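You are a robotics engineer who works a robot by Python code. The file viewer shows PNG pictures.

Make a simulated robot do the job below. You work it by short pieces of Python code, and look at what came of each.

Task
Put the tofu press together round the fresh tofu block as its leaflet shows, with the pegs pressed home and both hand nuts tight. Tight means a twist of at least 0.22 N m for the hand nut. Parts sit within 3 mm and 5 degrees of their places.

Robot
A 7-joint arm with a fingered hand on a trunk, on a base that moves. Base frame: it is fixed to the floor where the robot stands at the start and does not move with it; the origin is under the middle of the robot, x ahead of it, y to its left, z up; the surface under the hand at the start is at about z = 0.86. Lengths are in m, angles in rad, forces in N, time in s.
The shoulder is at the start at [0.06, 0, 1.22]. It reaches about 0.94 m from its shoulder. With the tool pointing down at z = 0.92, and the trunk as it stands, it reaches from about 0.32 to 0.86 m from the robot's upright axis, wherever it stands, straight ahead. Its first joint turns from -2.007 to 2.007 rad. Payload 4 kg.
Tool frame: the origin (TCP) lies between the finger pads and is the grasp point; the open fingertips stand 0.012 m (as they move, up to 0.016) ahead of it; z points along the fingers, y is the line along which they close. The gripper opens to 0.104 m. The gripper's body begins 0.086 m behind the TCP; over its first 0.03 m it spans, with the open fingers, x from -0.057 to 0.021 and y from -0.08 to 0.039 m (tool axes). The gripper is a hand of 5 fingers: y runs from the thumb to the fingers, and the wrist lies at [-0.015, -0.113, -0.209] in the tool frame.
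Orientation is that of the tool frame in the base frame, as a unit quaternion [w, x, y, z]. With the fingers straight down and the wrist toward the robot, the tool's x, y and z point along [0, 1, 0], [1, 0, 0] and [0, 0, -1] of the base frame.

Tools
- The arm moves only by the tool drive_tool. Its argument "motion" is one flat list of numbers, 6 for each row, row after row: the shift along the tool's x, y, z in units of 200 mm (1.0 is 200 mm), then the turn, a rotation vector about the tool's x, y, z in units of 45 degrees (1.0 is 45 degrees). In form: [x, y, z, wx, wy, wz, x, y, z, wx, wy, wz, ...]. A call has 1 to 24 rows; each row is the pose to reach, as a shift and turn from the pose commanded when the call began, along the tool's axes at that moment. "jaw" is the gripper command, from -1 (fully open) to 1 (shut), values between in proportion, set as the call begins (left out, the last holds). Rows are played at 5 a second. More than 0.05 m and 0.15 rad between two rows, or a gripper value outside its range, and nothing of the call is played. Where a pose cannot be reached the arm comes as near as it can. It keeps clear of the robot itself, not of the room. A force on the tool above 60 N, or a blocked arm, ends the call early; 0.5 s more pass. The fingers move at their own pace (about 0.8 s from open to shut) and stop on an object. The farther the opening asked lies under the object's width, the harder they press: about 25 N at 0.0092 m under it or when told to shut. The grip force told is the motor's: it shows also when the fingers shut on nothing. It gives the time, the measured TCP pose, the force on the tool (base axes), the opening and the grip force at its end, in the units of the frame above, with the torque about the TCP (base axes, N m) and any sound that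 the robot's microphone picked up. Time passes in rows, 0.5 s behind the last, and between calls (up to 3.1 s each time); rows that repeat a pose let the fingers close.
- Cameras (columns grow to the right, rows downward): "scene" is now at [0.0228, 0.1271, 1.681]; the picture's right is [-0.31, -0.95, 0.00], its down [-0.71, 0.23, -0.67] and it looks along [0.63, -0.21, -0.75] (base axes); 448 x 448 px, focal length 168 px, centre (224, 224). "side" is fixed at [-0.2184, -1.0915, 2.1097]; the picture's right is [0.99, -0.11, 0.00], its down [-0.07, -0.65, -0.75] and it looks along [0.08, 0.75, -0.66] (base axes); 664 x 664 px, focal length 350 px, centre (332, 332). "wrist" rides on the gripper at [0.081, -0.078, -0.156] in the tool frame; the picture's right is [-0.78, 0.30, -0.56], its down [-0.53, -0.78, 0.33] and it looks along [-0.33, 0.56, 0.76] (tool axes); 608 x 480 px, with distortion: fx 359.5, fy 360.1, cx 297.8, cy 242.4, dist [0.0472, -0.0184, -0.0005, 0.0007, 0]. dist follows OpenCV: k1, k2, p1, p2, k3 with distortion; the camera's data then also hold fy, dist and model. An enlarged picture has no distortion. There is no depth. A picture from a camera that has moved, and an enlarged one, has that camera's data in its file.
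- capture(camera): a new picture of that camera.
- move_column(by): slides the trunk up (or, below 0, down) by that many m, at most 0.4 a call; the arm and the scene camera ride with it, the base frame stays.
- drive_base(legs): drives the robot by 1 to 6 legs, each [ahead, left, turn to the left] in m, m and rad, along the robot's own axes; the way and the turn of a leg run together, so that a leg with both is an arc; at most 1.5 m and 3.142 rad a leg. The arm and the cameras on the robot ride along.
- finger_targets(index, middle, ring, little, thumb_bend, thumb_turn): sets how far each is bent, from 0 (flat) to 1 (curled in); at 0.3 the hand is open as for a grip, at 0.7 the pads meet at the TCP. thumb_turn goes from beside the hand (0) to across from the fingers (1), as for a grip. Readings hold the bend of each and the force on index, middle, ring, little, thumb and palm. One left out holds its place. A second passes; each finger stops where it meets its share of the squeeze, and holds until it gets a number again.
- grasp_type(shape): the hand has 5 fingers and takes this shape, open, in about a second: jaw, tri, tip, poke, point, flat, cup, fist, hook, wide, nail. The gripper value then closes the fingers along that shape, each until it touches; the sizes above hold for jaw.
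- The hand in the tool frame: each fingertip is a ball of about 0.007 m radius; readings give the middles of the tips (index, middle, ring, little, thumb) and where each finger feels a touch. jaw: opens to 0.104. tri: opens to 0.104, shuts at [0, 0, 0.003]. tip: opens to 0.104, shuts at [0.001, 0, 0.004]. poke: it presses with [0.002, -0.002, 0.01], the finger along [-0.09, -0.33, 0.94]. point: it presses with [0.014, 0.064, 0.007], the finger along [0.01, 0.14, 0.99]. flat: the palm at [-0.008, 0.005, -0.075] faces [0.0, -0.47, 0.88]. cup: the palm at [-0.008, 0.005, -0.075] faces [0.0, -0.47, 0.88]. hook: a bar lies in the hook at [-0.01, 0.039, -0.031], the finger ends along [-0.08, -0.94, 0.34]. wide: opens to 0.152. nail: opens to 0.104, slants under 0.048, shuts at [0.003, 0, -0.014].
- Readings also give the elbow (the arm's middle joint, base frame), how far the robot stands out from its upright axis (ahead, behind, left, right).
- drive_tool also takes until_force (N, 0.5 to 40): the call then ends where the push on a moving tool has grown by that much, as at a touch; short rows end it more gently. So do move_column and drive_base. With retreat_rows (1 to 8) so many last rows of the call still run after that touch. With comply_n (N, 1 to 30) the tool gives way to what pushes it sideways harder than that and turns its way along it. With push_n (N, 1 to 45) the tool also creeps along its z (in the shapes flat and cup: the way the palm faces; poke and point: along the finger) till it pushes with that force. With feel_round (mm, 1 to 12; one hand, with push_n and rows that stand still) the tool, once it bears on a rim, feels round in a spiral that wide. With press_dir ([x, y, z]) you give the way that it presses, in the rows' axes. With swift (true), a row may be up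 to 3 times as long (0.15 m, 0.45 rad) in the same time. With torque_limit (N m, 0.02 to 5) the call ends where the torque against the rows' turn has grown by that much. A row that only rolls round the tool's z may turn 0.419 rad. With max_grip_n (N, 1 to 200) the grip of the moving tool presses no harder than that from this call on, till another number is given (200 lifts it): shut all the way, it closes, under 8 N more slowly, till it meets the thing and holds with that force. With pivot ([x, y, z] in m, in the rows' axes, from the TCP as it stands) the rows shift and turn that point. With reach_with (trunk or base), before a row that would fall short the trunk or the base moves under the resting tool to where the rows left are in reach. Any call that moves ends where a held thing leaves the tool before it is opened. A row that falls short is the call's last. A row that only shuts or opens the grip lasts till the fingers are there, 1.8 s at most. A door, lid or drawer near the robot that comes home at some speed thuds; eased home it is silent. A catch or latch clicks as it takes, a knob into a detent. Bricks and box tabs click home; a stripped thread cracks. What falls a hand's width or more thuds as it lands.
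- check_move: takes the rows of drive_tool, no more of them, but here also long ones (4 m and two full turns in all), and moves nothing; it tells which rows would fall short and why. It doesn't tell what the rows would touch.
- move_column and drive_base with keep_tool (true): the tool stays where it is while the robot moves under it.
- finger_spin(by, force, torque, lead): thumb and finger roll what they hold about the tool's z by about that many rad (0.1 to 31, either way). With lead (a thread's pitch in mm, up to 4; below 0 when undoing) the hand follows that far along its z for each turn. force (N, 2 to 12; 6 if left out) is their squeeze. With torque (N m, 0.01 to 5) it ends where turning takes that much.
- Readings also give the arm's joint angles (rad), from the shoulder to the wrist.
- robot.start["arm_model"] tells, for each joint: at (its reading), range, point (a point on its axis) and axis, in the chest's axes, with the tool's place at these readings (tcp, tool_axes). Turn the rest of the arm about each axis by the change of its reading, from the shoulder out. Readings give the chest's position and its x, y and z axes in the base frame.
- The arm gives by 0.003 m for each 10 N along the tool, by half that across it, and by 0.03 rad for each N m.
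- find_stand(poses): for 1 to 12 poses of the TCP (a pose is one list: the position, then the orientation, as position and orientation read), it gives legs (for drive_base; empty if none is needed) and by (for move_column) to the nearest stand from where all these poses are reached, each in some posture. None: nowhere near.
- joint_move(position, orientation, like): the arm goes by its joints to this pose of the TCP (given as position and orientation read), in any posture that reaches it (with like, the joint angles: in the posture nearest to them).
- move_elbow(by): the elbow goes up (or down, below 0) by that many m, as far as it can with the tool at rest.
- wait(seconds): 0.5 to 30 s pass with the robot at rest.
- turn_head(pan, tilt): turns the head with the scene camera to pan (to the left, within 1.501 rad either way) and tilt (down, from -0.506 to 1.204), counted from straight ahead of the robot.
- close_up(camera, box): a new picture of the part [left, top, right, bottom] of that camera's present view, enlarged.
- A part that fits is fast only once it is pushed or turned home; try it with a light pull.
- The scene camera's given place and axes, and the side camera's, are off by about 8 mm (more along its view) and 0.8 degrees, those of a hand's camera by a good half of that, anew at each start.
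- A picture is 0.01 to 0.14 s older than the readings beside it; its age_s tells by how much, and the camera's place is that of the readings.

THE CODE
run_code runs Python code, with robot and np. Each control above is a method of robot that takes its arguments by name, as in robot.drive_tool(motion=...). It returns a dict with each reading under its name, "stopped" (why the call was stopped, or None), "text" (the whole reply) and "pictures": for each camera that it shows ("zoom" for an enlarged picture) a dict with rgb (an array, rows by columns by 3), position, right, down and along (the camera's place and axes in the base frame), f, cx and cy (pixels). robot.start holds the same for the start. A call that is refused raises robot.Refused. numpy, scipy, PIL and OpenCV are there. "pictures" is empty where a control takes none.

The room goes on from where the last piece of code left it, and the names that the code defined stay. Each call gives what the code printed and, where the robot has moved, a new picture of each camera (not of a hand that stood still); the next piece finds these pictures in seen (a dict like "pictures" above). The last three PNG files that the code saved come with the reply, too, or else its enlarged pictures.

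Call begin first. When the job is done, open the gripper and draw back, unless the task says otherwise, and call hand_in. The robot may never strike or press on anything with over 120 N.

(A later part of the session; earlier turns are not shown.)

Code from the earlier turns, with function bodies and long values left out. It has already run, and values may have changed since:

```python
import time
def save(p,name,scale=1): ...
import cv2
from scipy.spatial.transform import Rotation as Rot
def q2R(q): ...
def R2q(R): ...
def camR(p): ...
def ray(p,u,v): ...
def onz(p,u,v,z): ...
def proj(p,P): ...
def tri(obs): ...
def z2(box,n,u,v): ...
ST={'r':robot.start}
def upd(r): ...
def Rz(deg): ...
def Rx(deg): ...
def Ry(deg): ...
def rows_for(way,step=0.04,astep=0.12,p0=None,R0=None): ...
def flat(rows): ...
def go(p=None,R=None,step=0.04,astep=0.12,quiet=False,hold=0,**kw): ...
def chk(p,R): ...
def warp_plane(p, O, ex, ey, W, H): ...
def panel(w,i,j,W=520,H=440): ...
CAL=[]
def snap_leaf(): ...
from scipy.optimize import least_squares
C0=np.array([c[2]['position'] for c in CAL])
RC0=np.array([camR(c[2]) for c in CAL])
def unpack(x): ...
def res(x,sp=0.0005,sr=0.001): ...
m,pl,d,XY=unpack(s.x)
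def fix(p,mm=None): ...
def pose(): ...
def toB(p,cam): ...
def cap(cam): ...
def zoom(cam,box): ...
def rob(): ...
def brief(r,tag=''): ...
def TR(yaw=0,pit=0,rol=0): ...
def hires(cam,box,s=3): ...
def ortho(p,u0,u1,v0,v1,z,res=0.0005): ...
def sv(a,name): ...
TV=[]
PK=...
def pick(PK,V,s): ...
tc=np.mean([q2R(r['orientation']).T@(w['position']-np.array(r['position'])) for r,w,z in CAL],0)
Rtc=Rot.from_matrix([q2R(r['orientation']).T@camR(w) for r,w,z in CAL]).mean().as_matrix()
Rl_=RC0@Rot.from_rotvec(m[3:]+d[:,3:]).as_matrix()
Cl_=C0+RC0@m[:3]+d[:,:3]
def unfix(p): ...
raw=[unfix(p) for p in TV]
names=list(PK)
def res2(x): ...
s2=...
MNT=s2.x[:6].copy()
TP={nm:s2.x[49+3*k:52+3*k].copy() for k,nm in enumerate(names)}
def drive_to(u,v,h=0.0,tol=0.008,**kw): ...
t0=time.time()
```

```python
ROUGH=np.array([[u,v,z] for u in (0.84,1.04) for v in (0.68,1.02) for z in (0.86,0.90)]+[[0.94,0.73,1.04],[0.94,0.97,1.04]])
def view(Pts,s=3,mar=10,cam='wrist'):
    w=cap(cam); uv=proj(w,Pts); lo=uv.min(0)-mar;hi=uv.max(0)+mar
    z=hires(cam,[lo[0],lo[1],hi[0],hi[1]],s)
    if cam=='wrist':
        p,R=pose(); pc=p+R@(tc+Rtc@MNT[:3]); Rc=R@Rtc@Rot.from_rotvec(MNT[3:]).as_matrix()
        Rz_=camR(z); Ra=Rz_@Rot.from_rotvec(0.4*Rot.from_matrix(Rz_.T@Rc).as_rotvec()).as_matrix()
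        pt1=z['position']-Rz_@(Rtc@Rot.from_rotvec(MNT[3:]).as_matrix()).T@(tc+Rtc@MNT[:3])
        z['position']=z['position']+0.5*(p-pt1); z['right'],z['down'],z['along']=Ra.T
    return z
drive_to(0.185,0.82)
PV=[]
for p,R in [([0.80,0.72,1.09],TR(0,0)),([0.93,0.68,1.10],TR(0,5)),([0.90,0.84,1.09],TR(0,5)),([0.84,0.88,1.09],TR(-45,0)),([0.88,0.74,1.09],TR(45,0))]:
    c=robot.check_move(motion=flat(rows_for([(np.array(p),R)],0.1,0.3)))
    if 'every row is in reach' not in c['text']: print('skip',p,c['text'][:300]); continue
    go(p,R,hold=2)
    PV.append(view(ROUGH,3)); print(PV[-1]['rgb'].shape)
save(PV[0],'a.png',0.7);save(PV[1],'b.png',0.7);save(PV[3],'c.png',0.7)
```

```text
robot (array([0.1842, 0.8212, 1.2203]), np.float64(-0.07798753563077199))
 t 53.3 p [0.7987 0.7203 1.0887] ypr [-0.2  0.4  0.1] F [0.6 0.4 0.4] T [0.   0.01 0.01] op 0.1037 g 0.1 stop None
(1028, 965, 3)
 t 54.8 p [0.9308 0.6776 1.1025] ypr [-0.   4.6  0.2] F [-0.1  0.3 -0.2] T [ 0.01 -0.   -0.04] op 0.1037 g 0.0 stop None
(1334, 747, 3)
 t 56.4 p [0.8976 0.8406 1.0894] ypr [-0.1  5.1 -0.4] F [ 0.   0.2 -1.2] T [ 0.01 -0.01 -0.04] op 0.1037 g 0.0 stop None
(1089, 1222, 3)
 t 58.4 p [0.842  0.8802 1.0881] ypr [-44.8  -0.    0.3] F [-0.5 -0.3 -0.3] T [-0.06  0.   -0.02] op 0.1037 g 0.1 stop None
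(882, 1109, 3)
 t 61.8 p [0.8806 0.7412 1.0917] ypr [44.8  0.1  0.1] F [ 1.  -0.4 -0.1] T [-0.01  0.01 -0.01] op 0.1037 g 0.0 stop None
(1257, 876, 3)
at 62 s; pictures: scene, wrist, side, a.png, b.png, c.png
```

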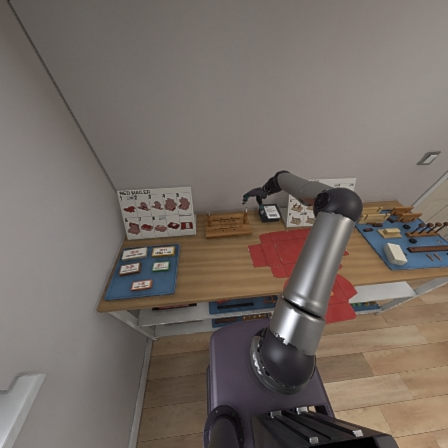

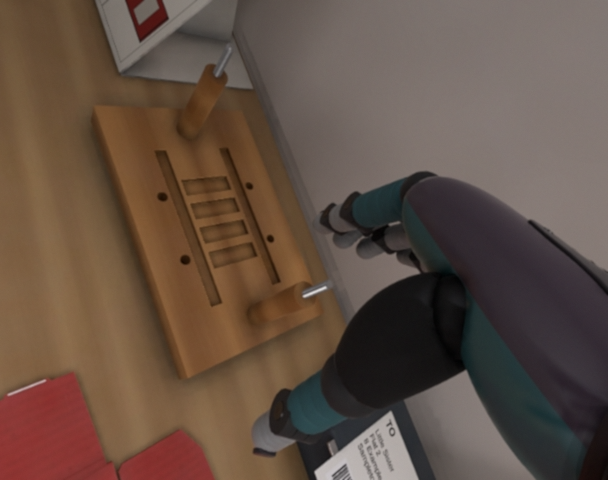

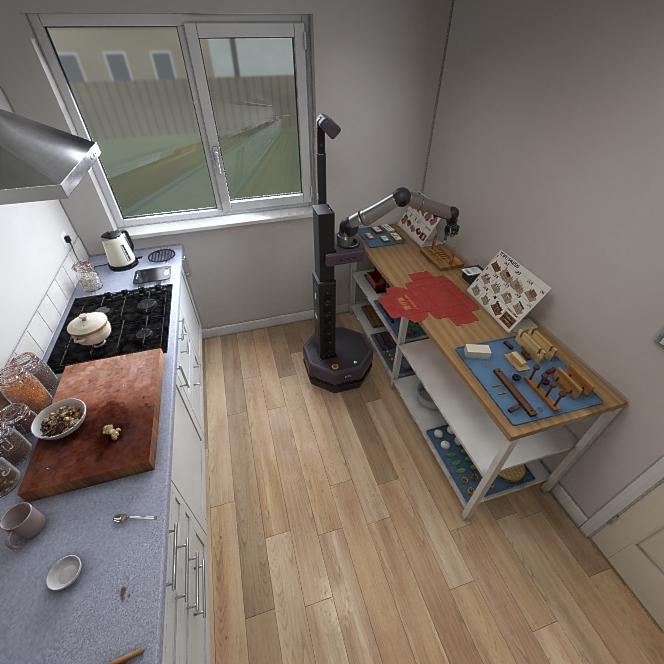

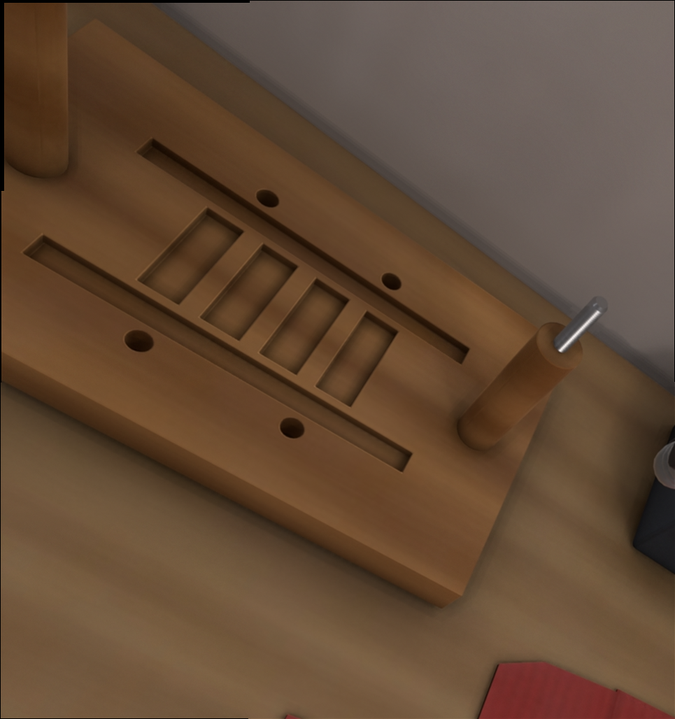

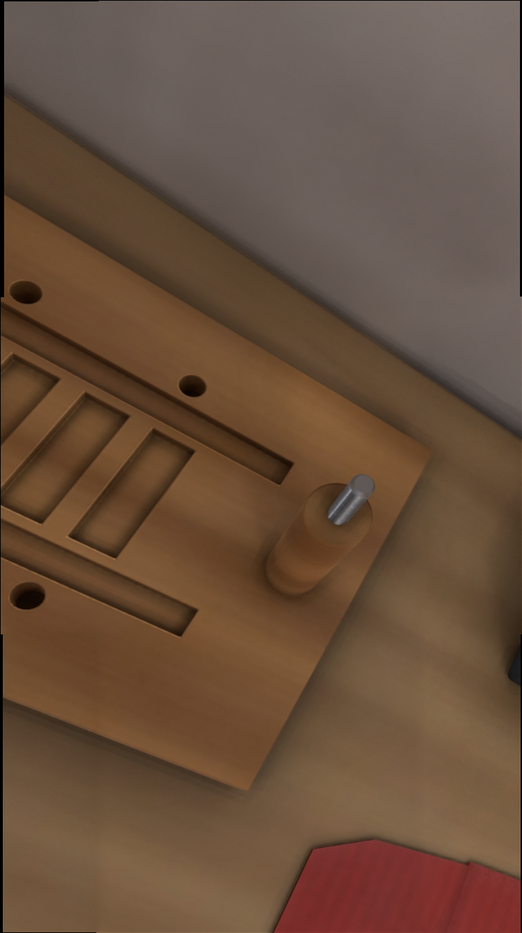

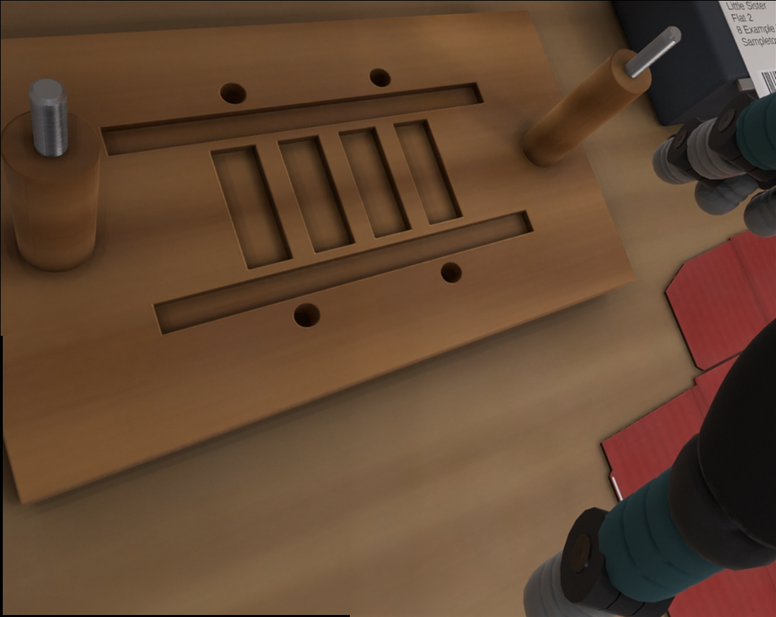

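```python
PK2={
'hFL':{0:(139,341),1:(27.5,595.5),3:(307,314.5)},
'hFR':{0:(292,427.5),3:(451,272)},
'hBL':{0:(267.5,198.5),1:(25.5,292),3:(233,92.5)},
'hBR':{0:(391,281),1:(192,385.5),3:(380,77)},
}
PK2['hFL'].pop(1); PK2['hFR'][1]=(27.5,595.5)
PK2.update({
'gF_R_back':{0:(412,454),1:(198,609),3:(526,211)},
'gF_R_front':{0:(403,472),1:(181,636),3:(533,230)},
'gF_L_back':{0:(44,235),3:(154,304)},
'gF_L_front':{0:(23,253),3:(163,335)},
'gB_R_back':{0:(469,348),1:(294,464),3:(476,83)},
'gB_L_back':{0:(154,139),3:(102,127)},
'p4_back_R':{0:(398,331),1:(194,450),3:(427,119)},
'p4_back_L':{0:(366,311),1:(152,429),3:(394,124)},
'p4_front_R':{0:(350,406),1:(116,557),3:(463,216)},
'p1_back_L':{0:(207,208),3:(210,151)},
'p1_front_L':{0:(137,280),3:(248,269)},
'studR':{0:(600,303),1:(363,485),3:(674,33)},
'postR':{0:(561,347),1:(337,516),3:(633,72)},
'cFR':{0:(463,596),1:(248,791),3:(636,280)},
'cBR':{1:(431,452),3:(529,11)},
})
PP=pick(PK2,PV,0.7)
print('wall',onz(PV[1],10/.7,97/.7,0.862),onz(PV[1],500/.7,428/.7,0.862), onz(PV[0],445/.7,607/.7,0.862),onz(PV[3],22/.7,503/.7,0.893))
save(PV[2],'a.png',0.7);save(PV[4],'b.png',0.7)
```

```text
hFL [0.9023 0.9017 0.8889] [0.8 0.8]
hFR [0.9046 0.8293 0.889 ] [0.6 0.9 0.4]
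hBL [1.013  0.9053 0.889 ] [0.7 0.2 0.9]
hBR [1.0153 0.8329 0.8892] [0.7 0.2 0.9]
gF_R_back [0.928  0.775  0.8886] [0.8 0.3 0.7]
gF_R_front [0.916  0.7744 0.8883] [0.6 0.5 1. ]
gF_L_back [0.9226 0.957  0.889 ] [0.6 0.6]
gF_L_front [0.9093 0.9567 0.8893] [0.4 0.4]
gB_R_back [1.0078 0.7778 0.8888] [0.7 0.5 0.6]
gB_L_back [1.0024 0.9591 0.8888] [0.6 0.6]
p4_back_R [0.9886 0.815  0.8897] [0.7 0.1 0.8]
p4_back_L [0.9878 0.8339 0.8895] [0.8 0.3 1. ]
p4_front_R [0.9321 0.8131 0.8892] [0.9 0.1 0.8]
p1_back_L [0.9858 0.9215 0.8884] [0.7 0.7]
p1_front_L [0.9286 0.9197 0.8886] [0.7 0.7]
studR [0.9626 0.7513 1.0191] [0.6 0.5 0.8]
postR [0.9613 0.7511 0.9846] [0.6 0.4 0.8]
cFR [0.8728 0.7181 0.8881] [0.1 0.5 0.6]
cBR [1.052  0.7253 0.8915] [0.6 0.6]
wall [1.1068 0.9807 0.862 ] [1.1056 0.6945 0.862 ] [0.8736 0.718  0.862 ] [0.8636 1.0095 0.893 ]
at 62 s; pictures: a.png, b.png
```

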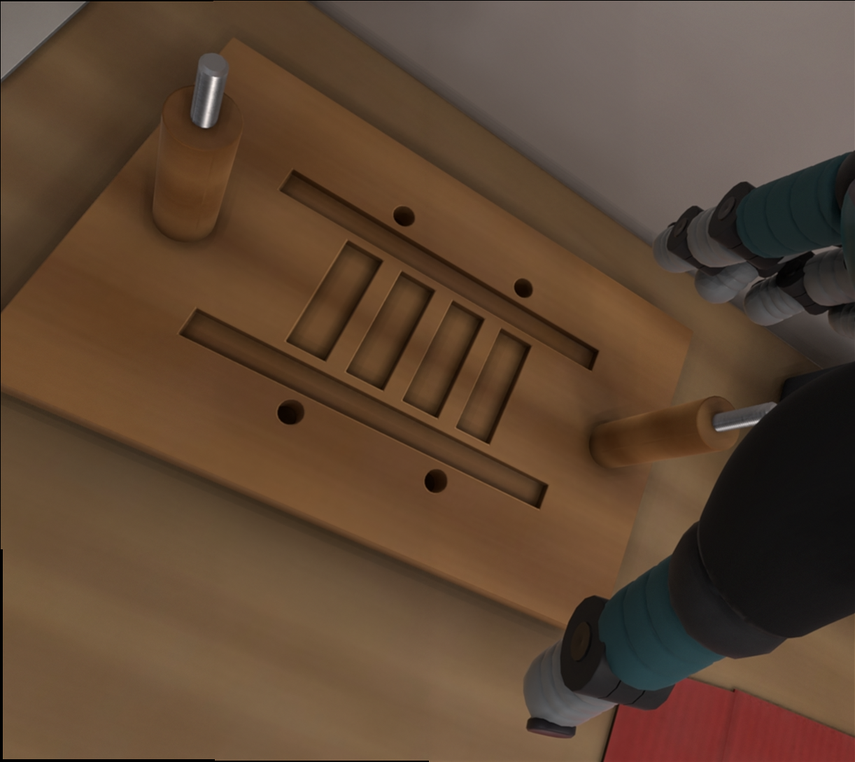

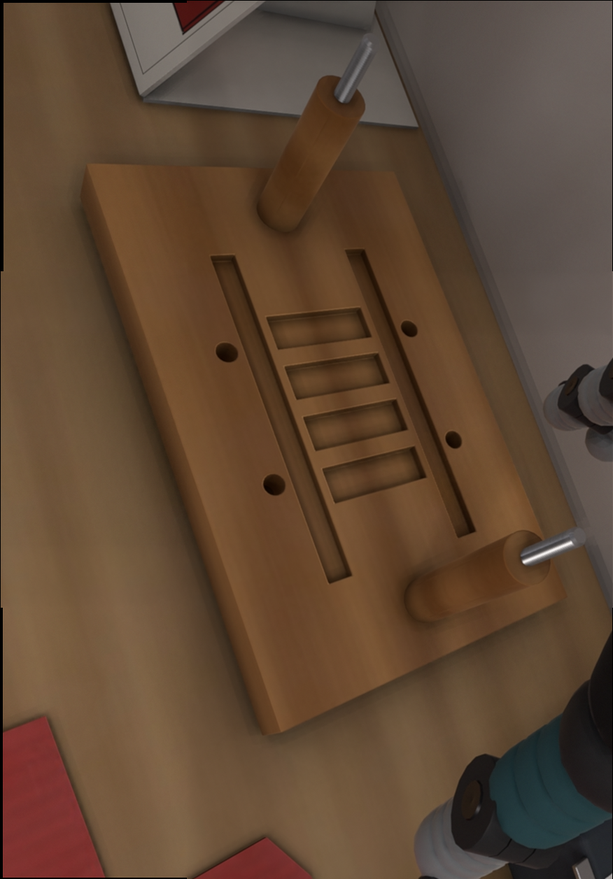

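```python
from scipy.ndimage import map_coordinates
def mkT(p,R=None):
    T=np.eye(4);T[:3,3]=p
    if R is not None:T[:3,:3]=R
    return T
def inv(T): return mkT(-T[:3,:3].T@T[:3,3],T[:3,:3].T)
def ap(T,P): return np.asarray(P)@T[:3,:3].T+T[:3,3]
def dT(x): return mkT(x[:3],Rot.from_rotvec(x[3:6]).as_matrix())
def logT(T): return np.r_[T[:3,3],Rot.from_matrix(T[:3,:3]).as_rotvec()]
def camT(p): return mkT(p['position'],camR(p))
def setcam(p,T):
    q=dict(p);q['position']=T[:3,3].copy();q['right'],q['down'],q['along']=T[:3,:3].T.copy();return q
def showT(T): return 'p %s ypr %s'%((T[:3,3]*1000).round(1),Rot.from_matrix(T[:3,:3]).as_euler('ZYX',degrees=True).round(2))
class M:
    def __init__(s): s.P=[];s.D=[];s.occ=[]
    def seg(s,a,b,n):
        a=np.array(a,float);b=np.array(b,float);t=np.linspace(0,1,n+2)[1:-1,None]; t=0.5+(t-0.5)*0.92
        s.P.append(a+(b-a)*t);s.D.append(np.tile((b-a)/np.linalg.norm(b-a),(n,1)))
    def rect(s,c,hx,hy,nx,ny):
        c=np.array(c,float)
        for g in (-1,1): s.seg(c+[-hx,g*hy,0],c+[hx,g*hy,0],nx); s.seg(c+[g*hx,-hy,0],c+[g*hx,hy,0],ny)
    def box(s,c,h,n,bottom=True):
        c=np.array(c,float); s.rect(c+[0,0,h[2]],h[0],h[1],n[0],n[1])
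        if bottom: s.rect(c-[0,0,h[2]],h[0],h[1],n[0],n[1])
        for a in(-1,1):
            for b in(-1,1): s.seg(c+[a*h[0],b*h[1],-h[2]],c+[a*h[0],b*h[1],h[2]],n[2])
        s.occ.append(('box',c,np.array(h,float)))
    def ring(s,c,r,n):
        t=np.arange(n)*2*np.pi/n; s.P.append(np.array(c)+r*np.c_[np.cos(t),np.sin(t),0*t]); s.D.append(np.c_[-np.sin(t),np.cos(t),0*t])
    def cyl(s,c,r,z0,z1,C,n,nr=0,nb=0):
        v=np.array(C[:2])-c[:2];L=np.linalg.norm(v);a=np.arctan2(v[1],v[0]);b=np.arccos(min(1,r/max(L,1e-6)))
        for g in(-1,1):
            x,y=c[0]+r*np.cos(a+g*b),c[1]+r*np.sin(a+g*b); s.seg([x,y,z0],[x,y,z1],n)
        if nr: s.ring([c[0],c[1],z1],r,nr)
        if nb: s.ring([c[0],c[1],z0],r,nb)
        s.occ.append(('cyl',np.array([c[0],c[1],(z0+z1)/2]),np.array([r,r,(z1-z0)/2])))
    def prism_x(s,poly,hx,ns,nx):  # polygon in (y,z), extruded along x
        for i in range(len(poly)):
            a=poly[i];b=poly[(i+1)%len(poly)]
            for g in(-1,1): s.seg([g*hx,*a],[g*hx,*b],ns[i])
            s.seg([-hx,*a],[hx,*a],nx)
    def out(s): return np.vstack(s.P),np.vstack(s.D),s.occ
def hidden(P,C,occ,eps=0.0005):
    d=C-P; hid=np.zeros(len(P),bool); d=np.where(np.abs(d)<1e-9,1e-9,d)
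    for kind,c,h in occ:
        h=np.maximum(h-eps,1e-5);o=P-c
        t1=(-h-o)/d;t2=(h-o)/d;lo=np.minimum(t1,t2);hi=np.maximum(t1,t2)
        if kind=='box': a=lo.max(1);b=hi.min(1)
        else:
            A=(d[:,:2]**2).sum(1);B=(o[:,:2]*d[:,:2]).sum(1);Cc=(o[:,:2]**2).sum(1)-h[0]**2;D=B*B-A*Cc;sq=np.sqrt(np.maximum(D,0))
            a=np.maximum((-B-sq)/A,lo[:,2]);b=np.where(D>0,np.minimum((-B+sq)/A,hi[:,2]),-1)
        hid|=(b>np.maximum(a,0))&(a<1)
    return hid
class Obj:
    def __init__(s,fn,dims,T): s.fn=fn;s.dims=dict(dims);s.T=T
    def geo(s,C,T=None,dims=None):
        T=s.T if T is None else T
        P,D,occ=s.fn(s.dims if dims is None else dims,ap(inv(T),C)); return ap(T,P),D@T[:3,:3].T,occ
    def hides(s,P,C,eps=0.0005):
        Ti=inv(s.T);Cl=ap(Ti,C); return hidden(ap(Ti,P),Cl,s.fn(s.dims,Cl)[2],eps)
def prep(p):
    if 'g' not in p:
        a=np.asarray(p['rgb']).astype(np.float32); p['g']=np.log(cv2.GaussianBlur(a,(0,0),0.9)+12); p['valid']=cv2.erode((a.max(2)>3).astype(np.uint8),np.ones((7,7)))>0
    return p['g']
def visible(o,p,others):
    C=np.array(p['position']);P,D,_=o.geo(C); vis=~o.hides(P,C)
    for q in others:
        if q is not o: vis&=~q.hides(P,C,-0.0003)
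    uv=proj(p,P);Hh,Ww=p['rgb'].shape[:2]; vis&=(uv[:,0]>6)&(uv[:,0]<Ww-6)&(uv[:,1]>6)&(uv[:,1]<Hh-6)&((P-C)@p['along']>0.02)
    prep(p); iu=uv[:,0].clip(0,Ww-1).astype(int);iv=uv[:,1].clip(0,Hh-1).astype(int); vis&=p['valid'][iv,iu]
    if 'mask' in p: vis&=~p['mask'][iv,iu]
    return P,D,uv,vis
def search(o,p,rad,others=(),thr=0.012):
    P,D,uv,vis=visible(o,p,others); idx=np.where(vis)[0]; g=prep(p)
    if len(idx)==0: return idx,np.zeros((0,2)),np.zeros((0,2)),np.zeros(0)
    t=proj(p,P[idx]+D[idx]*1e-3)-uv[idx]; t/=np.linalg.norm(t,axis=1)[:,None]+1e-9; nn=np.c_[-t[:,1],t[:,0]]
    ss=np.arange(-rad-1,rad+1.01,0.5); tt=np.array([-3,-1.5,0,1.5,3])
    Q=uv[idx][:,None,None]+ss[None,:,None,None]*nn[:,None,None]+tt[None,None,:,None]*t[:,None,None]-0.5
    pr=np.stack([map_coordinates(g[...,c],[Q[...,1],Q[...,0]],order=1,mode='nearest').mean(2) for c in range(3)],-1)
    gr=np.linalg.norm(pr[:,2:]-pr[:,:-2],axis=2)/np.sqrt(3); s1=ss[1:-1]
    pk=np.zeros_like(gr,bool);pk[:,1:-1]=(gr[:,1:-1]>=gr[:,2:])&(gr[:,1:-1]>gr[:,:-2])
    sc=np.where(pk,np.minimum(gr,0.08+0.1*gr),0)*np.exp(-0.5*(s1/(0.7*rad))**2); k=sc.argmax(1).clip(1,len(s1)-2); ar=np.arange(len(k))
    a,b,c=gr[ar,k-1],gr[ar,k],gr[ar,k+1]; off=s1[k]+0.25*(a-c)/np.minimum(a-2*b+c,-1e-9)
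    ok=(sc[ar,k]>0)&(b>thr)
    return idx[ok],(uv[idx]+nn*off[:,None])[ok],nn[ok],np.minimum(1,b[ok]/0.04)
def fit(objs,views,sig,dsig=None,csig=None,rads=(12,8,5,3,3),others=(),pix=1.5,verbose=True,prior=None):
    """objs share dims keys in dsig; sig: 6 sigmas in the object's frame (or list of them); csig frees the cameras"""
    objs=objs if isinstance(objs,(list,tuple)) else [objs]; dsig=dsig or {}; keys=list(dsig); no=len(objs); nv=len(views)
    sig=np.array(sig,float); sig=np.tile(sig,(no,1)) if sig.ndim==1 else sig
    T0=[o.T.copy() for o in objs] if prior is None else prior; d0={k:[o.dims[k] for o in objs if k in o.dims][0] for k in keys}; C0_=[camT(p) for p in views]
    S=np.r_[sig.ravel(),[dsig[k] for k in keys],np.tile(csig,nv) if csig is not None else []]; x=np.zeros(len(S))
    for i,o in enumerate(objs): x[6*i:6*i+6]=logT(inv(T0[i])@o.T)/sig[i]
    for p in views: prep(p)
    def st(x):
        y=x*S; Ts=[T0[i]@dT(y[6*i:6*i+6]) for i in range(no)]; dm={k:d0[k]+y[6*no+j] for j,k in enumerate(keys)}; b=6*no+len(keys)
        Vs=views if csig is None else [setcam(p,C0_[i]@dT(y[b+6*i:b+6*i+6])) for i,p in enumerate(views)]
        return Ts,dm,Vs
    def apply(x):
        Ts,dm,Vs=st(x)
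        for o,T in zip(objs,Ts): o.T=T;o.dims.update({k:v for k,v in dm.items() if k in o.dims})
        return Vs
    for rad in rads:
        Vs=apply(x); Ms=[[search(o,p,rad,list(objs)+list(others)) for o in objs] for p in Vs]
        def rs(x):
            Ts,dm,Vs=st(x); r=[]
            for p,Mi in zip(Vs,Ms):
                for o,T,(idx,q,nn,w) in zip(objs,Ts,Mi):
                    if len(idx): r.append(((proj(p,o.geo(np.array(p['position']),T,{**o.dims,**dm})[0][idx])-q)*nn).sum(1))
            return np.concatenate(r) if r else np.zeros(0)
        W_=np.concatenate([m_[3] for Mi in Ms for m_ in Mi])
        r0=rs(x); J=np.stack([(rs(x+1e-2*e)-r0)/1e-2 for e in np.eye(len(x))],1); dx=np.zeros(len(x))
        for it in range(12):
            r=r0+J@dx; w=W_/(1+(r/max(0.7,rad/4))**2)/(pix*2)**2
            Hm=J.T@(J*w[:,None])+np.eye(len(x)); dx=-np.linalg.solve(Hm,J.T@(w*r0)+x)
        x=x+dx
    Vs=apply(x); r=rs(x); sd=np.sqrt(np.diag(np.linalg.inv(Hm)))*S
    if verbose:
        print('fit n',len(r),'med|r| %.2f'%np.median(np.abs(r)),'inl %.2f'%np.mean(np.abs(r)<1.5))
        for i,o in enumerate(objs): print('  ',showT(o.T),'d',(x[6*i:6*i+6]*sig[i]*1000).round(1),'sd',(sd[6*i:6*i+6]*1000).round(1))
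        if keys: print('  ',{k:round(float(v)*1000,2) for k,v in st(x)[1].items()})
    return Vs
def overlay(p,objs,others=(),crop=None,size=800,cols=[(0,255,0),(255,0,255),(255,255,0),(0,255,255)],gain=1.3):
    objs=objs if isinstance(objs,(list,tuple)) else [objs]
    U=[visible(o,p,list(objs)+list(others)) for o in objs]
    a=np.asarray(p['rgb']);Hh,Ww=a.shape[:2]
    if crop is None: al=np.vstack([u[2][u[3]] for u in U]+[np.zeros((0,2))]); 
    else: al=proj(p,crop)
    if len(al)==0: al=np.array([[0,0],[Ww,Hh]])
    lo=np.maximum(al.min(0)-25,0).astype(int);hi=np.minimum(al.max(0)+25,[Ww,Hh]).astype(int)
    k=size/max(hi-lo); im=cv2.resize((a[lo[1]:hi[1],lo[0]:hi[0]]*gain).clip(0,255).astype(np.uint8),None,fx=k,fy=k,interpolation=cv2.INTER_CUBIC if k>1 else cv2.INTER_AREA)
    for i,u in enumerate(U):
        for q in (u[2][u[3]]-lo)*k-0.5: cv2.circle(im,(int(q[0]*16),int(q[1]*16)),12,cols[i%len(cols)],-1,cv2.LINE_AA,4)
    return im
def tile(ims,nc=2):
    h=max(i.shape[0] for i in ims);w=max(i.shape[1] for i in ims); nr=(len(ims)+nc-1)//nc; o=np.zeros((h*nr,w*min(nc,len(ims)),3),np.uint8)
    for k,i in enumerate(ims): o[k//nc*h:k//nc*h+i.shape[0],k%nc*w:k%nc*w+i.shape[1]]=i
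    return o
def base_fn(d,C):
    m=M()
    for a in(-1,1):
        for b in(-1,1): m.ring([a*d['ha'],b*d['hb'],0],d['hr'],20)
        m.rect([a*d['ga'],0,0],d['gw'],d['gl'],4,40)
        m.cyl(np.array([0,a*d['pb']]),d['pr'],0,d['ph'],C,16,20)
        m.cyl(np.array([0,a*d['pb']]),d['sr'],d['ph'],d['sh'],C,10,10)
    for k in(-1.5,-.5,.5,1.5): m.rect([0,k*d['kp'],0],d['kl'],d['kw'],14,6)
    m.box([0,0,-d['bt']/2],[d['ba'],d['bb'],d['bt']/2],[20,30,3])
    return m.out()
BASE=Obj(base_fn,dict(ha=.0554,hb=.0362,hr=.0053,ga=.04,gw=.0065,gl=.091,pb=.116,pr=.013,ph=.0956,sr=.004,sh=.13,kp=.0292,kl=.0283,kw=.0095,ba=.09,bb=.146,bt=.026),mkT([0.9588,0.8673,0.889],Rz(1.85)))
t0=time.time()
PV2=fit(BASE,PV,[.003,.003,.003,1e-4,1e-4,.01],csig=[.0007]*3+[.001]*3,rads=(12,8))
PV2=fit(BASE,PV2,[.003,.003,.003,1e-4,1e-4,.01],{k:.002 for k in BASE.dims},csig=[.0007]*3+[.001]*3,rads=(8,6,4,3,3))
print(time.time()-t0)
sv(overlay(PV2[2],BASE,size=1100),'a.png')
```

```text
fit n 3072 med|r| 0.67 inl 0.79
   p [958.  866.5 890. ] ypr [ 1.83  0.   -0.  ] d [-0.8 -0.8  1.  -0.   0.  -0.3] sd [0.3 0.3 0.3 0.1 0.1 0.7]
fit n 3053 med|r| 0.15 inl 0.97
   p [958.1 866.5 889.9] ypr [ 1.83  0.   -0.  ] d [ 0.1  0.  -0.2 -0.  -0.  -0.1] sd [0.5 0.3 1.  0.1 0.1 0.6]
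   {'ha': 55.37, 'hb': 36.25, 'hr': 5.23, 'ga': 39.77, 'gw': 6.48, 'gl': 91.07, 'pb': 115.88, 'pr': 12.1, 'ph': 94.87, 'sr': 4.02, 'sh': 129.88, 'kp': 29.2, 'kl': 28.61, 'kw': 9.58, 'ba': 90.57, 'bb': 145.87, 'bt': 26.98}
11.084306716918945
at 62 s; pictures: a.png
```

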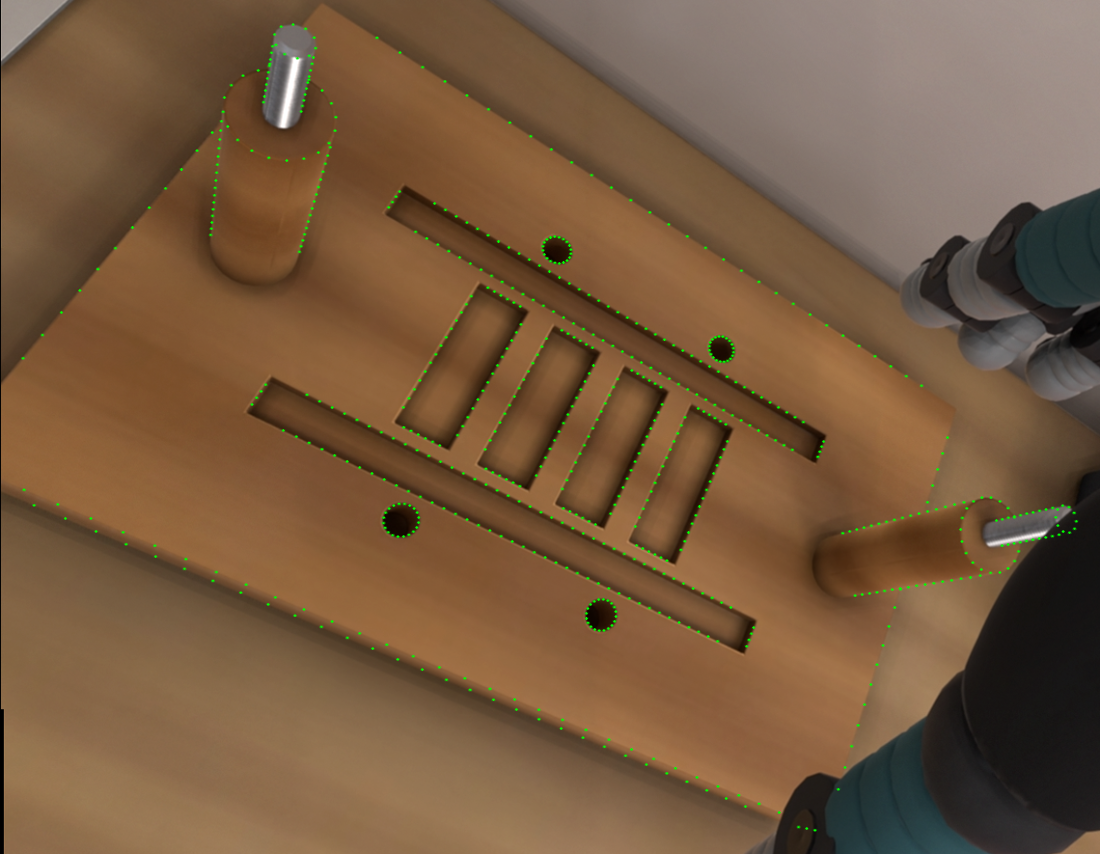

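```python
def slat_fn(d,C):
    m=M(); m.box([0,0,d['sh_']/2],[d['sw']/2,d['sl']/2,d['sh_']/2],[8,24,6]); return m.out()
def tofu_fn(d,C):
    m=M(); m.box([0,0,d['th']/2],[d['tw']/2,d['tl']/2,d['th']/2],[16,30,8]); return m.out()
def lwall_fn(d,C):
    m=M();L=d['wl']/2;H=d['wh'];a=d['wn']-d['wnw']/2;b=d['wn']+d['wnw']/2;z=H-d['wnd'];t=d['wt']/2
    m.prism_x([(-L,0),(L,0),(L,H),(b,H),(b,z),(a,z),(a,H),(-a,H),(-a,z),(-b,z),(-b,H),(-L,H)],t,[36,16,6,8,4,8,26,8,4,8,6,16],4)
    m.occ+=[('box',np.array([0,0,z/2]),np.array([t,L,z/2])),('box',np.array([0,0,H/2]),np.array([t,a,H/2]))]+[('box',np.array([0,g*(L+b)/2,H/2]),np.array([t,(L-b)/2,H/2])) for g in(-1,1)]
    return m.out()
def ewall_fn(d,C):
    m=M();L=d['el']/2;H=d['eh'];a=d['en']-d['enw']/2;b=d['en']+d['enw']/2;z=d['end'];t=d['et']/2
    m.prism_x([(-L,H),(L,H),(L,0),(b,0),(b,z),(a,z),(a,0),(-a,0),(-a,z),(-b,z),(-b,0),(-L,0)],t,[30,16,6,10,4,10,16,10,4,10,6,16],4)
    m.occ+=[('box',np.array([0,0,(H+z)/2]),np.array([t,L,(H-z)/2])),('box',np.array([0,0,H/2]),np.array([t,a,H/2]))]+[('box',np.array([0,g*(L+b)/2,H/2]),np.array([t,(L-b)/2,H/2])) for g in(-1,1)]
    return m.out()
def lid_fn(d,C):
    m=M(); m.box([0,0,d['lt']/2],[d['lw']/2,d['ll']/2,d['lt']/2],[16,30,2]); m.box([0,0,(d['lt']+d['lh'])/2],[d['hw']/2,d['hl']/2,(d['lh']-d['lt'])/2],[8,20,6],False); return m.out()
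def bar_fn(d,C):
    m=M(); m.box([0,0,d['bh']/2],[d['bw']/2,d['bl']/2,d['bh']/2],[10,60,5])
    for g in(-1,1): m.ring([0,g*d['by'],d['bh']],d['br'],20)
    return m.out()
def peg_fn(d,C):
    m=M(); m.cyl(np.zeros(2),d['gr'],0,d['gh']-d['gt'],C,30); m.cyl(np.zeros(2),d['gR'],d['gh']-d['gt'],d['gh'],C,4,36,36); return m.out()
def wash_fn(d,C):
    m=M(); m.ring([0,0,d['ot']],d['oR'],40); m.ring([0,0,d['ot']],d['or'],20); m.occ.append(('cyl',np.array([0,0,d['ot']/2]),np.array([d['oR'],d['oR'],d['ot']/2]))); return m.out()
def nut_fn(d,C):
    m=M(); r=d['nf']/2/np.cos(np.pi/8); V=[(r*np.cos(np.pi/8+k*np.pi/4),r*np.sin(np.pi/8+k*np.pi/4)) for k in range(9)]
    for k in range(8):
        for z in(0,d['nh']): m.seg([*V[k],z],[*V[k+1],z],6)
        m.seg([*V[k],0],[*V[k],d['nh']],4)
    m.ring([0,0,d['nh']],d['nr'],20); m.occ.append(('cyl',np.array([0,0,d['nh']/2]),np.array([d['nf']/2,d['nf']/2,d['nh']/2]))); return m.out()
def rack_fn(d,C):
    m=M(); m.box([0,0,d['rh']/2],[d['rw']/2,d['rl']/2,d['rh']/2],[8,40,4]); return m.out()
ZT=0.8665
def at(u,v,yaw): return mkT([u,v,ZT],Rz(yaw))
sd_=dict(sw=.018,sl=.055,sh_=.013)
O={'sA':Obj(slat_fn,sd_,at(.8295,-.035,3.2)),'sB':Obj(slat_fn,sd_,at(.8622,-.1246,-5.7)),'sC':Obj(slat_fn,sd_,at(.909,-.2325,-76)),'sD':Obj(slat_fn,sd_,at(.594,-.3795,-80)),
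'tofu':Obj(tofu_fn,dict(tw=.058,tl=.114,th=.038),at(.635,-.0425,68.7)),
'w1':Obj(lwall_fn,dict(wl=.18,wh=.075,wt=.0117,wn=.0655,wnw=.014,wnd=.028),at(.895,-.0965,-1.7)),
'e1':Obj(ewall_fn,dict(el=.135,eh=.068,et=.0117,en=.04,enw=.014,end=.03),at(.8875,-.3462,-1.5)),
'lid':Obj(lid_fn,dict(lw=.064,ll=.117,lt=.008,lh=.037,hw=.025,hl=.081),at(.79,-.149,-2.7)),
'bar':Obj(bar_fn,dict(bw=.03,bl=.272,bh=.017,by=.116,br=.005),at(.6585,-.301,0)),
'rack':Obj(rack_fn,dict(rw=.03,rl=.194,rh=.016),at(.7615,-.3445,-1.7)),
'wA':Obj(wash_fn,{'oR':.011,'or':.0045,'ot':.0015},at(.6399,-.1253,0)),'wB':Obj(wash_fn,{'oR':.011,'or':.0045,'ot':.0015},at(.7022,-.4116,0)),
'nA':Obj(nut_fn,dict(nf=.034,nh=.019,nr=.004),at(.7161,-.2376,0)),'nB':Obj(nut_fn,dict(nf=.034,nh=.019,nr=.004),at(.8258,-.2969,0))}
O['w2']=Obj(lwall_fn,O['w1'].dims,at(.960,-.0985,-2.3)); O['e2']=Obj(ewall_fn,O['e1'].dims,at(.9527,-.3483,-0.8))
for k in range(4): O['p%d'%(k+1)]=Obj(peg_fn,dict(gr=.0047,gR=.014,gh=.101,gt=.014),at(*TP['peg%d'%(k+1)][:2],0))
b=onz(TV[1],349.5/.7,603/.7,0.8831); a=TP['barL']; print(b,np.linalg.norm(a-b))
O['bar'].T=at((a[0]+b[0])/2,(a[1]+b[1])/2,np.degrees(np.arctan2(-(a-b)[0],(a-b)[1])))
print([onz(TV[3],u/.7,v/.7,0.8795) for u,v in [(436,480),(465,490),(436,598),(404,590)]])
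print([onz(TV[1],u/.7,v/.7,0.8795) for u,v in [(205,613),(249,624),(191,755),(146,744)]])
for i,pp in ((0,[(482,484),(507,490),(518,515),(514,543),(488,557),(457,551)]),):
    print([onz(TV[i],u/.7,v/.7,0.886)[:2]-TP['nutA'][:2] for u,v in pp])
# hand mask for the open jaw
def handmask(p):
    a=np.asarray(p['rgb']);mk=np.zeros(a.shape[:2],np.uint8)
    poly=np.array([(650,465),(668,430),(745,395),(840,365),(840,990),(600,990),(520,955),(522,890),(560,840),(590,805),(660,775),(700,700),(740,635),(800,590),(745,545),(695,520)])/0.7
    cv2.fillPoly(mk,[poly.astype(np.int32)],1); p['mask']=mk>0
for p in TV: handmask(p)
sv(overlay(TV[0],list(O.values()),size=1000),'a.png'); sv(overlay(TV[3],list(O.values()),size=1000),'b.png')
```

```text
[ 0.6504 -0.4148  0.8831] 0.2296097304606819
[array([ 0.9298, -0.2324,  0.8795]), array([ 0.9337, -0.2476,  0.8795]), array([ 0.8775, -0.2613,  0.8795]), array([ 0.8732, -0.2459,  0.8795])]
[array([ 0.6189, -0.3664,  0.8795]), array([ 0.623 , -0.3837,  0.8795]), array([ 0.5675, -0.3931,  0.8795]), array([ 0.5646, -0.3762,  0.8795])]
[array([0.0152, 0.0091]), array([ 0.0196, -0.0032]), array([ 0.0117, -0.0144]), array([-0.0017, -0.0196]), array([-0.0146, -0.0115]), array([-0.0199,  0.0032])]
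at 62 s; pictures: a.png, b.png
```

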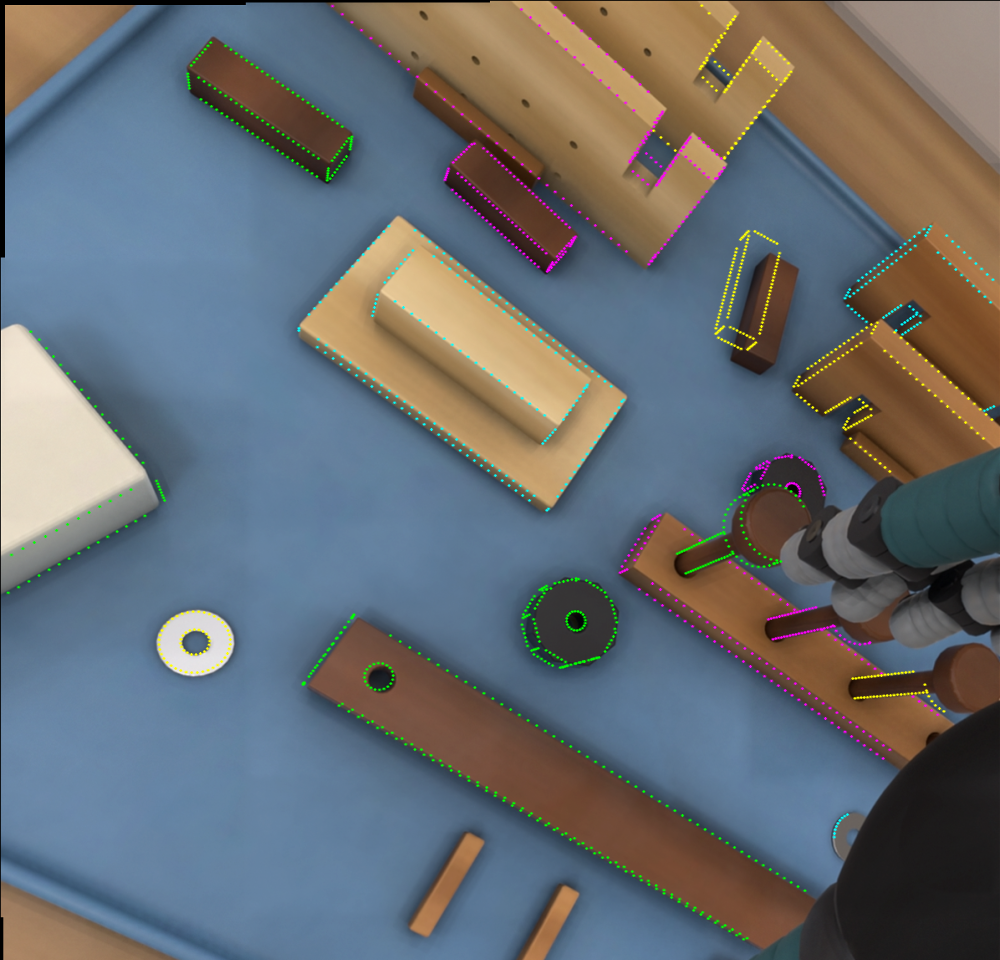

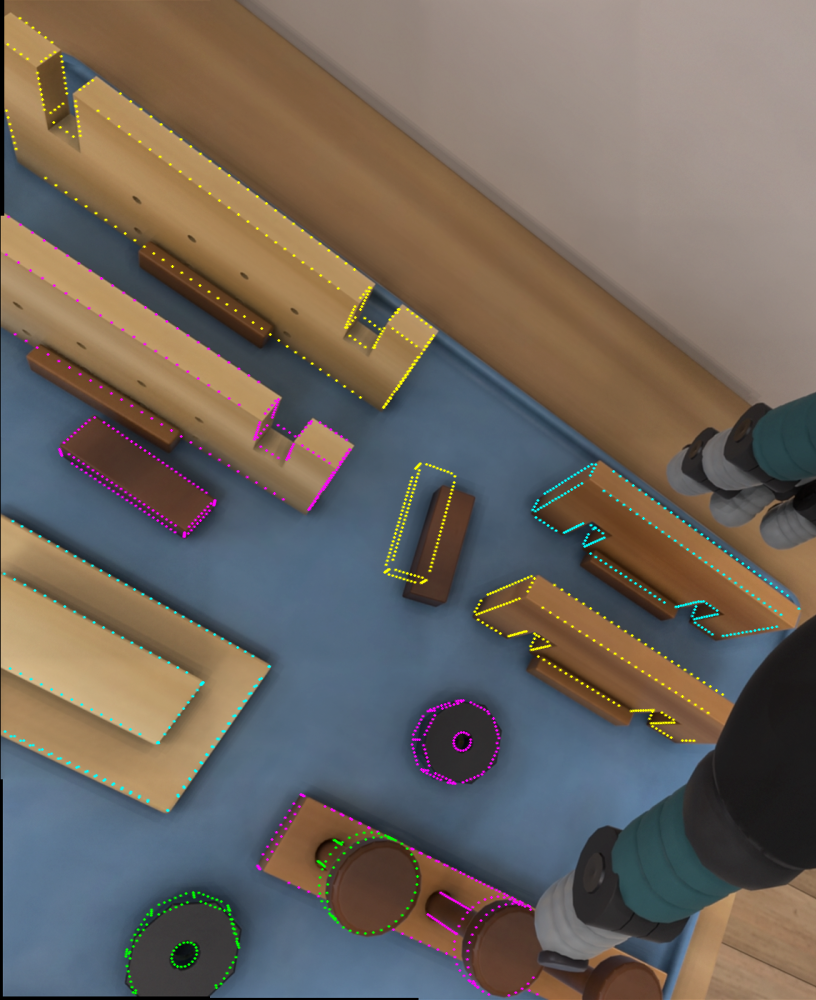

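```python
O['sC'].T=at(.9035,-.2468,-76); O['sD'].T=at(.5935,-.380,-80)
O['nA'].T=at(.7161,-.2376,31-22.5+2)
for k in('w1','w2'): O[k].dims['wnd']=.033
for k in('e1','e2'): O[k].dims['end']=.033; O[k].dims['eh']=.0675
for k in range(4): O['p%d'%(k+1)].dims.update(gR=.0135,gt=.012)
O['rack'].dims['rl']=.192; O['bar'].dims['bl']=.27; O['bar'].dims['by']=.115; O['tofu'].dims['th']=.034
AL=list(O.values())
SP=[.003,.003,.0005,1e-4,1e-4,.05]
t0=time.time()
best=None
for yaw in (0,11,22,33):
    o=Obj(nut_fn,O['nB'].dims,at(.8258,-.2969,yaw)); fit(o,[TV[1],TV[3]],[.002,.002,.0005,1e-4,1e-4,.2],rads=(6,4,3))
for it in range(2):
    for grp,dk in [(['sA','sB','sC','sD'],'sw sl sh_'),(['tofu'],'tw tl th'),(['w1','w2'],'wl wh wt wn wnw wnd'),(['e1','e2'],'el eh et en enw end'),(['lid'],'lw ll lt lh hw hl'),(['bar'],'bw bl bh by br'),(['rack'],'rw rl rh'),(['wA','wB'],'oR or'),(['nA','nB'],'nf nh nr'),(['p1','p2','p3','p4'],'gr gR gh gt')]:
        sg=SP if grp[0][0]!='p' else [.002,.002,.0005,.02,.02,1e-4]
        if grp[0]=='nA': sg=[.002,.002,.0005,1e-4,1e-4,.3]
        if it==1: print(grp)
        fit([O[k] for k in grp],TV,sg,{k:.002 for k in dk.split()},rads=(12,8,5) if it==0 else (5,3),others=AL,verbose=it==1)
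    if it==0:
        for i in range(6): TV[i]=fit(AL,[TV[i]],[1e-5]*6,csig=[.0007]*3+[.001]*3,rads=(4,),verbose=False)[0]
print(time.time()-t0)
```

```text
fit n 177 med|r| 1.05 inl 0.64
   p [ 826.2 -297.   866.6] ypr [ 2.9 -0.  -0. ] d [ 0.4 -0.1  0.1 -0.  -0.  50.7] sd [ 0.2  0.2  0.4  0.1  0.1 30. ]
fit n 189 med|r| 0.94 inl 0.71
   p [ 825.7 -297.3  867. ] ypr [14.08  0.   -0.  ] d [-0.2 -0.4  0.5 -0.   0.  53.7] sd [ 0.2  0.2  0.4  0.1  0.1 22.4]
fit n 194 med|r| 0.95 inl 0.71
   p [ 825.6 -297.4  867. ] ypr [18.83  0.   -0.  ] d [ -0.3  -0.4   0.5  -0.    0.  -55.2] sd [ 0.2  0.2  0.4  0.1  0.1 20.9]
fit n 180 med|r| 1.00 inl 0.64
   p [ 826.  -297.1  866.7] ypr [28.71 -0.   -0.  ] d [  0.1  -0.3   0.2  -0.   -0.  -74.9] sd [ 0.2  0.2  0.4  0.1  0.1 29.7]
['sA', 'sB', 'sC', 'sD']
fit n 1460 med|r| 0.30 inl 0.95
   p [829.5 -35.1 866.1] ypr [ 3.04  0.   -0.  ] d [-0.  -0.1 -0.1 -0.   0.   0.9] sd [0.1 0.1 0.3 0.1 0.1 5.2]
   p [ 862.2 -124.7  866.3] ypr [-6.18  0.   -0.  ] d [-0.  -0.1 -0.1 -0.   0.   0.5] sd [0.1 0.1 0.3 0.1 0.1 4.6]
   p [ 903.6 -245.6  866.7] ypr [-76.9   0.   -0. ] d [-0.   0.  -0.  -0.   0.   0.9] sd [0.1 0.1 0.2 0.1 0.1 4.3]
   p [ 593.5 -379.7  866.7] ypr [-79.51   0.     0.  ] d [-0.2  0.   0.1  0.   0.   4.3] sd [0.1 0.2 0.5 0.1 0.1 6.1]
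   {'sw': 17.63, 'sl': 55.65, 'sh_': 14.68}
['tofu']
fit n 146 med|r| 0.15 inl 0.94
   p [635.1 -41.8 867.1] ypr [68.46 -0.   -0.  ] d [-0.1  0.   0.2  0.  -0.  -1.1] sd [0.1 0.1 0.5 0.1 0.1 3.2]
   {'tw': 58.32, 'tl': 112.5, 'th': 40.53}
['w1', 'w2']
fit n 1513 med|r| 0.19 inl 0.96
   p [894.9 -96.3 865.8] ypr [-1.85  0.    0.  ] d [ 0.  -0.  -0.2  0.   0.   0.4] sd [0.1 0.1 0.2 0.1 0.1 1. ]
   p [960.1 -98.4 865.6] ypr [-1.88  0.   -0.  ] d [-0.   0.  -0.1 -0.   0.   0.6] sd [0.1 0.1 0.3 0.1 0.1 1.2]
   {'wl': 180.86, 'wh': 75.91, 'wt': 12.22, 'wn': 65.73, 'wnw': 12.87, 'wnd': 34.9}
['e1', 'e2']
fit n 1332 med|r| 0.30 inl 0.95
   p [ 886.6 -346.4  866.8] ypr [-1.81  0.    0.  ] d [-0.  -0.   0.1  0.   0.  -0.4] sd [0.1 0.1 0.2 0.1 0.1 1.5]
   p [ 951.6 -348.4  866.8] ypr [-1.87 -0.    0.  ] d [ 0.1 -0.  -0.   0.  -0.   0.8] sd [0.1 0.1 0.3 0.1 0.1 1.8]
   {'el': 135.43, 'eh': 68.68, 'et': 11.89, 'en': 39.47, 'enw': 13.1, 'end': 34.85}
['lid']
fit n 790 med|r| 0.23 inl 0.88
   p [ 789.4 -149.3  867.2] ypr [-2.54  0.   -0.  ] d [ 0.  -0.   0.  -0.   0.   0.3] sd [0.1 0.1 0.3 0.1 0.1 1.6]
   {'lw': 65.24, 'll': 117.37, 'lt': 9.73, 'lh': 37.84, 'hw': 25.96, 'hl': 80.09}
['bar']
fit n 468 med|r| 0.45 inl 0.88
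   p [ 654.3 -300.6  866.5] ypr [-2.02 -0.    0.  ] d [ 0.1 -0.  -0.   0.  -0.   0.5] sd [0.1 0.2 0.5 0.1 0.1 0.8]
   {'bw': 29.83, 'bl': 269.92, 'bh': 16.39, 'by': 114.9, 'br': 4.69}
['rack']
fit n 446 med|r| 0.19 inl 1.00
   p [ 761.8 -344.6  866.5] ypr [-1.73 -0.    0.  ] d [-0.  -0.   0.   0.  -0.  -0.4] sd [0.1 0.2 0.3 0.1 0.1 1.1]
   {'rw': 30.13, 'rl': 193.86, 'rh': 18.83}
['wA', 'wB']
fit n 251 med|r| 0.24 inl 1.00
   p [ 639.9 -125.6  866.1] ypr [-0. -0.  0.] d [ 0.   0.  -0.2  0.  -0.  -0. ] sd [ 0.1  0.1  0.4  0.1  0.1 50. ]
   p [ 702.2 -411.8  866.1] ypr [0. 0. 0.] d [-0.  -0.1 -0.1  0.  -0.   0. ] sd [ 0.1  0.1  0.4  0.1  0.1 50. ]
   {'oR': 11.9, 'or': 4.26}
['nA', 'nB']
fit n 705 med|r| 0.61 inl 0.86
   p [ 716.  -237.9  867.1] ypr [22.48 -0.   -0.  ] d [-0.   0.1  0.2  0.  -0.   8.2] sd [ 0.1  0.1  0.3  0.1  0.1 11.3]
   p [ 825.7 -297.2  867. ] ypr [16.41 -0.   -0.  ] d [-0.  -0.   0.1  0.   0.  25. ] sd [ 0.1  0.1  0.4  0.1  0.1 16.8]
   {'nf': 34.72, 'nh': 19.13, 'nr': 4.23}
['p1', 'p2', 'p3', 'p4']
fit n 853 med|r| 0.39 inl 0.92
   p [ 763.7 -267.7  866.7] ypr [ 0.    0.2  -0.07] d [ 0.  -0.1  0.  -1.6 -0.3 -0. ] sd [0.3 0.3 0.3 3.1 3.1 0.1]
   p [ 762.2 -319.5  866.9] ypr [ 0.    0.14 -0.01] d [ 0.  -0.1  0.1 -1.1 -0.2 -0. ] sd [0.2 0.3 0.3 3.3 3.1 0.1]
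   p [ 760.  -371.4  866.2] ypr [-0.    0.53 -0.01] d [ 0.1  0.  -0.   0.9 -0.9 -0. ] sd [0.5 0.3 0.4 3.5 4.9 0.1]
   p [ 758.3 -423.2  866.2] ypr [-0.    0.58  0.01] d [-0.3  0.1 -0.   0.7  2.7  0. ] sd [ 1.2  0.5  0.4  5.4 11.7  0.1]
   {'gr': 4.76, 'gR': 13.74, 'gh': 102.08, 'gt': 10.8}
43.51929306983948
at 62 s; pictures: none, as the robot has not moved
```

```python
def reach(p,R):
    c=robot.check_move(motion=flat(rows_for([(np.array(p),R)],0.1,0.3)))
    ok='every row is in reach' in c['text']
    if not ok: print('NOT in reach',p,c['text'][:400])
    return ok
CORE=ap(BASE.T,[[a,b,0] for a in(-.065,.065) for b in(-.1,.1)])
PVX=[]
for p,R in [([0.80,0.80,1.10],TR(80,0)),([0.86,0.78,1.25],TR(20,10)),([0.80,0.95,1.10],TR(-80,0)),([0.78,0.90,1.00],TR(-30,-15)),([0.78,0.78,0.97],TR(10,-20,0)),([0.80,0.72,1.10],TR(20,-10,25)),([0.90,0.9,1.15],TR(-10,10,-20))]:
    go(pose()[0]*[1,1,0]+[0,0,max(pose()[0][2],1.10)],quiet=True)
    if not reach([p[0],p[1],max(p[2],1.1)],R): continue
    go([p[0],p[1],max(p[2],1.1)],R,quiet=True)
    go(p,R,hold=2)
    PVX.append(view(CORE,2.5))
sv(tile([overlay(p,BASE,size=400) for p in PVX],4),'a.png')
```

```text
t 65.0 p [0.7999 0.7994 1.0999] ypr [80.1 -0.1 -0. ] F [ 0.5 -0.1  0.8] T [ 0.    0.01 -0.01] op 0.1037 g 0.2 stop None
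 t 68.5 p [0.8608 0.7805 1.2489] ypr [20.  10.1 -0.1] F [ 0.3 -0.2 -0.3] T [-0.03  0.01 -0.01] op 0.1037 g 0.1 stop None
 t 74.0 p [0.7999 0.9502 1.0997] ypr [-80.1  -0.2  -0. ] F [-0.4  0.1  0.1] T [-0.01 -0.01  0.  ] op 0.1037 g 0.1 stop None
 t 77.8 p [0.7782 0.8964 1.0001] ypr [-30.2 -14.8  -0.2] F [-0.1 -0.5  0.2] T [-0.01  0.    0.  ] op 0.1037 g 0.2 stop None
 t 82.3 p [0.7805 0.7788 0.9706] ypr [ 10.  -20.    0.1] F [-0.1 -0.9 -0.4] T [ 0.01 -0.01  0.01] op 0.1037 g 0.1 stop None
 t 86.5 p [0.7996 0.7193 1.1   ] ypr [19.9 -9.9 25.3] F [0.2 0.4 0.3] T [-0.    0.03  0.01] op 0.1037 g 0.1 stop None
 t 89.9 p [0.8996 0.8999 1.1497] ypr [-10.1   9.8 -19.9] F [ 0.3 -1.4  0.1] T [-0.04 -0.03  0.01] op 0.1037 g 0.1 stop None
at 90 s; pictures: scene, wrist, side, a.png
```

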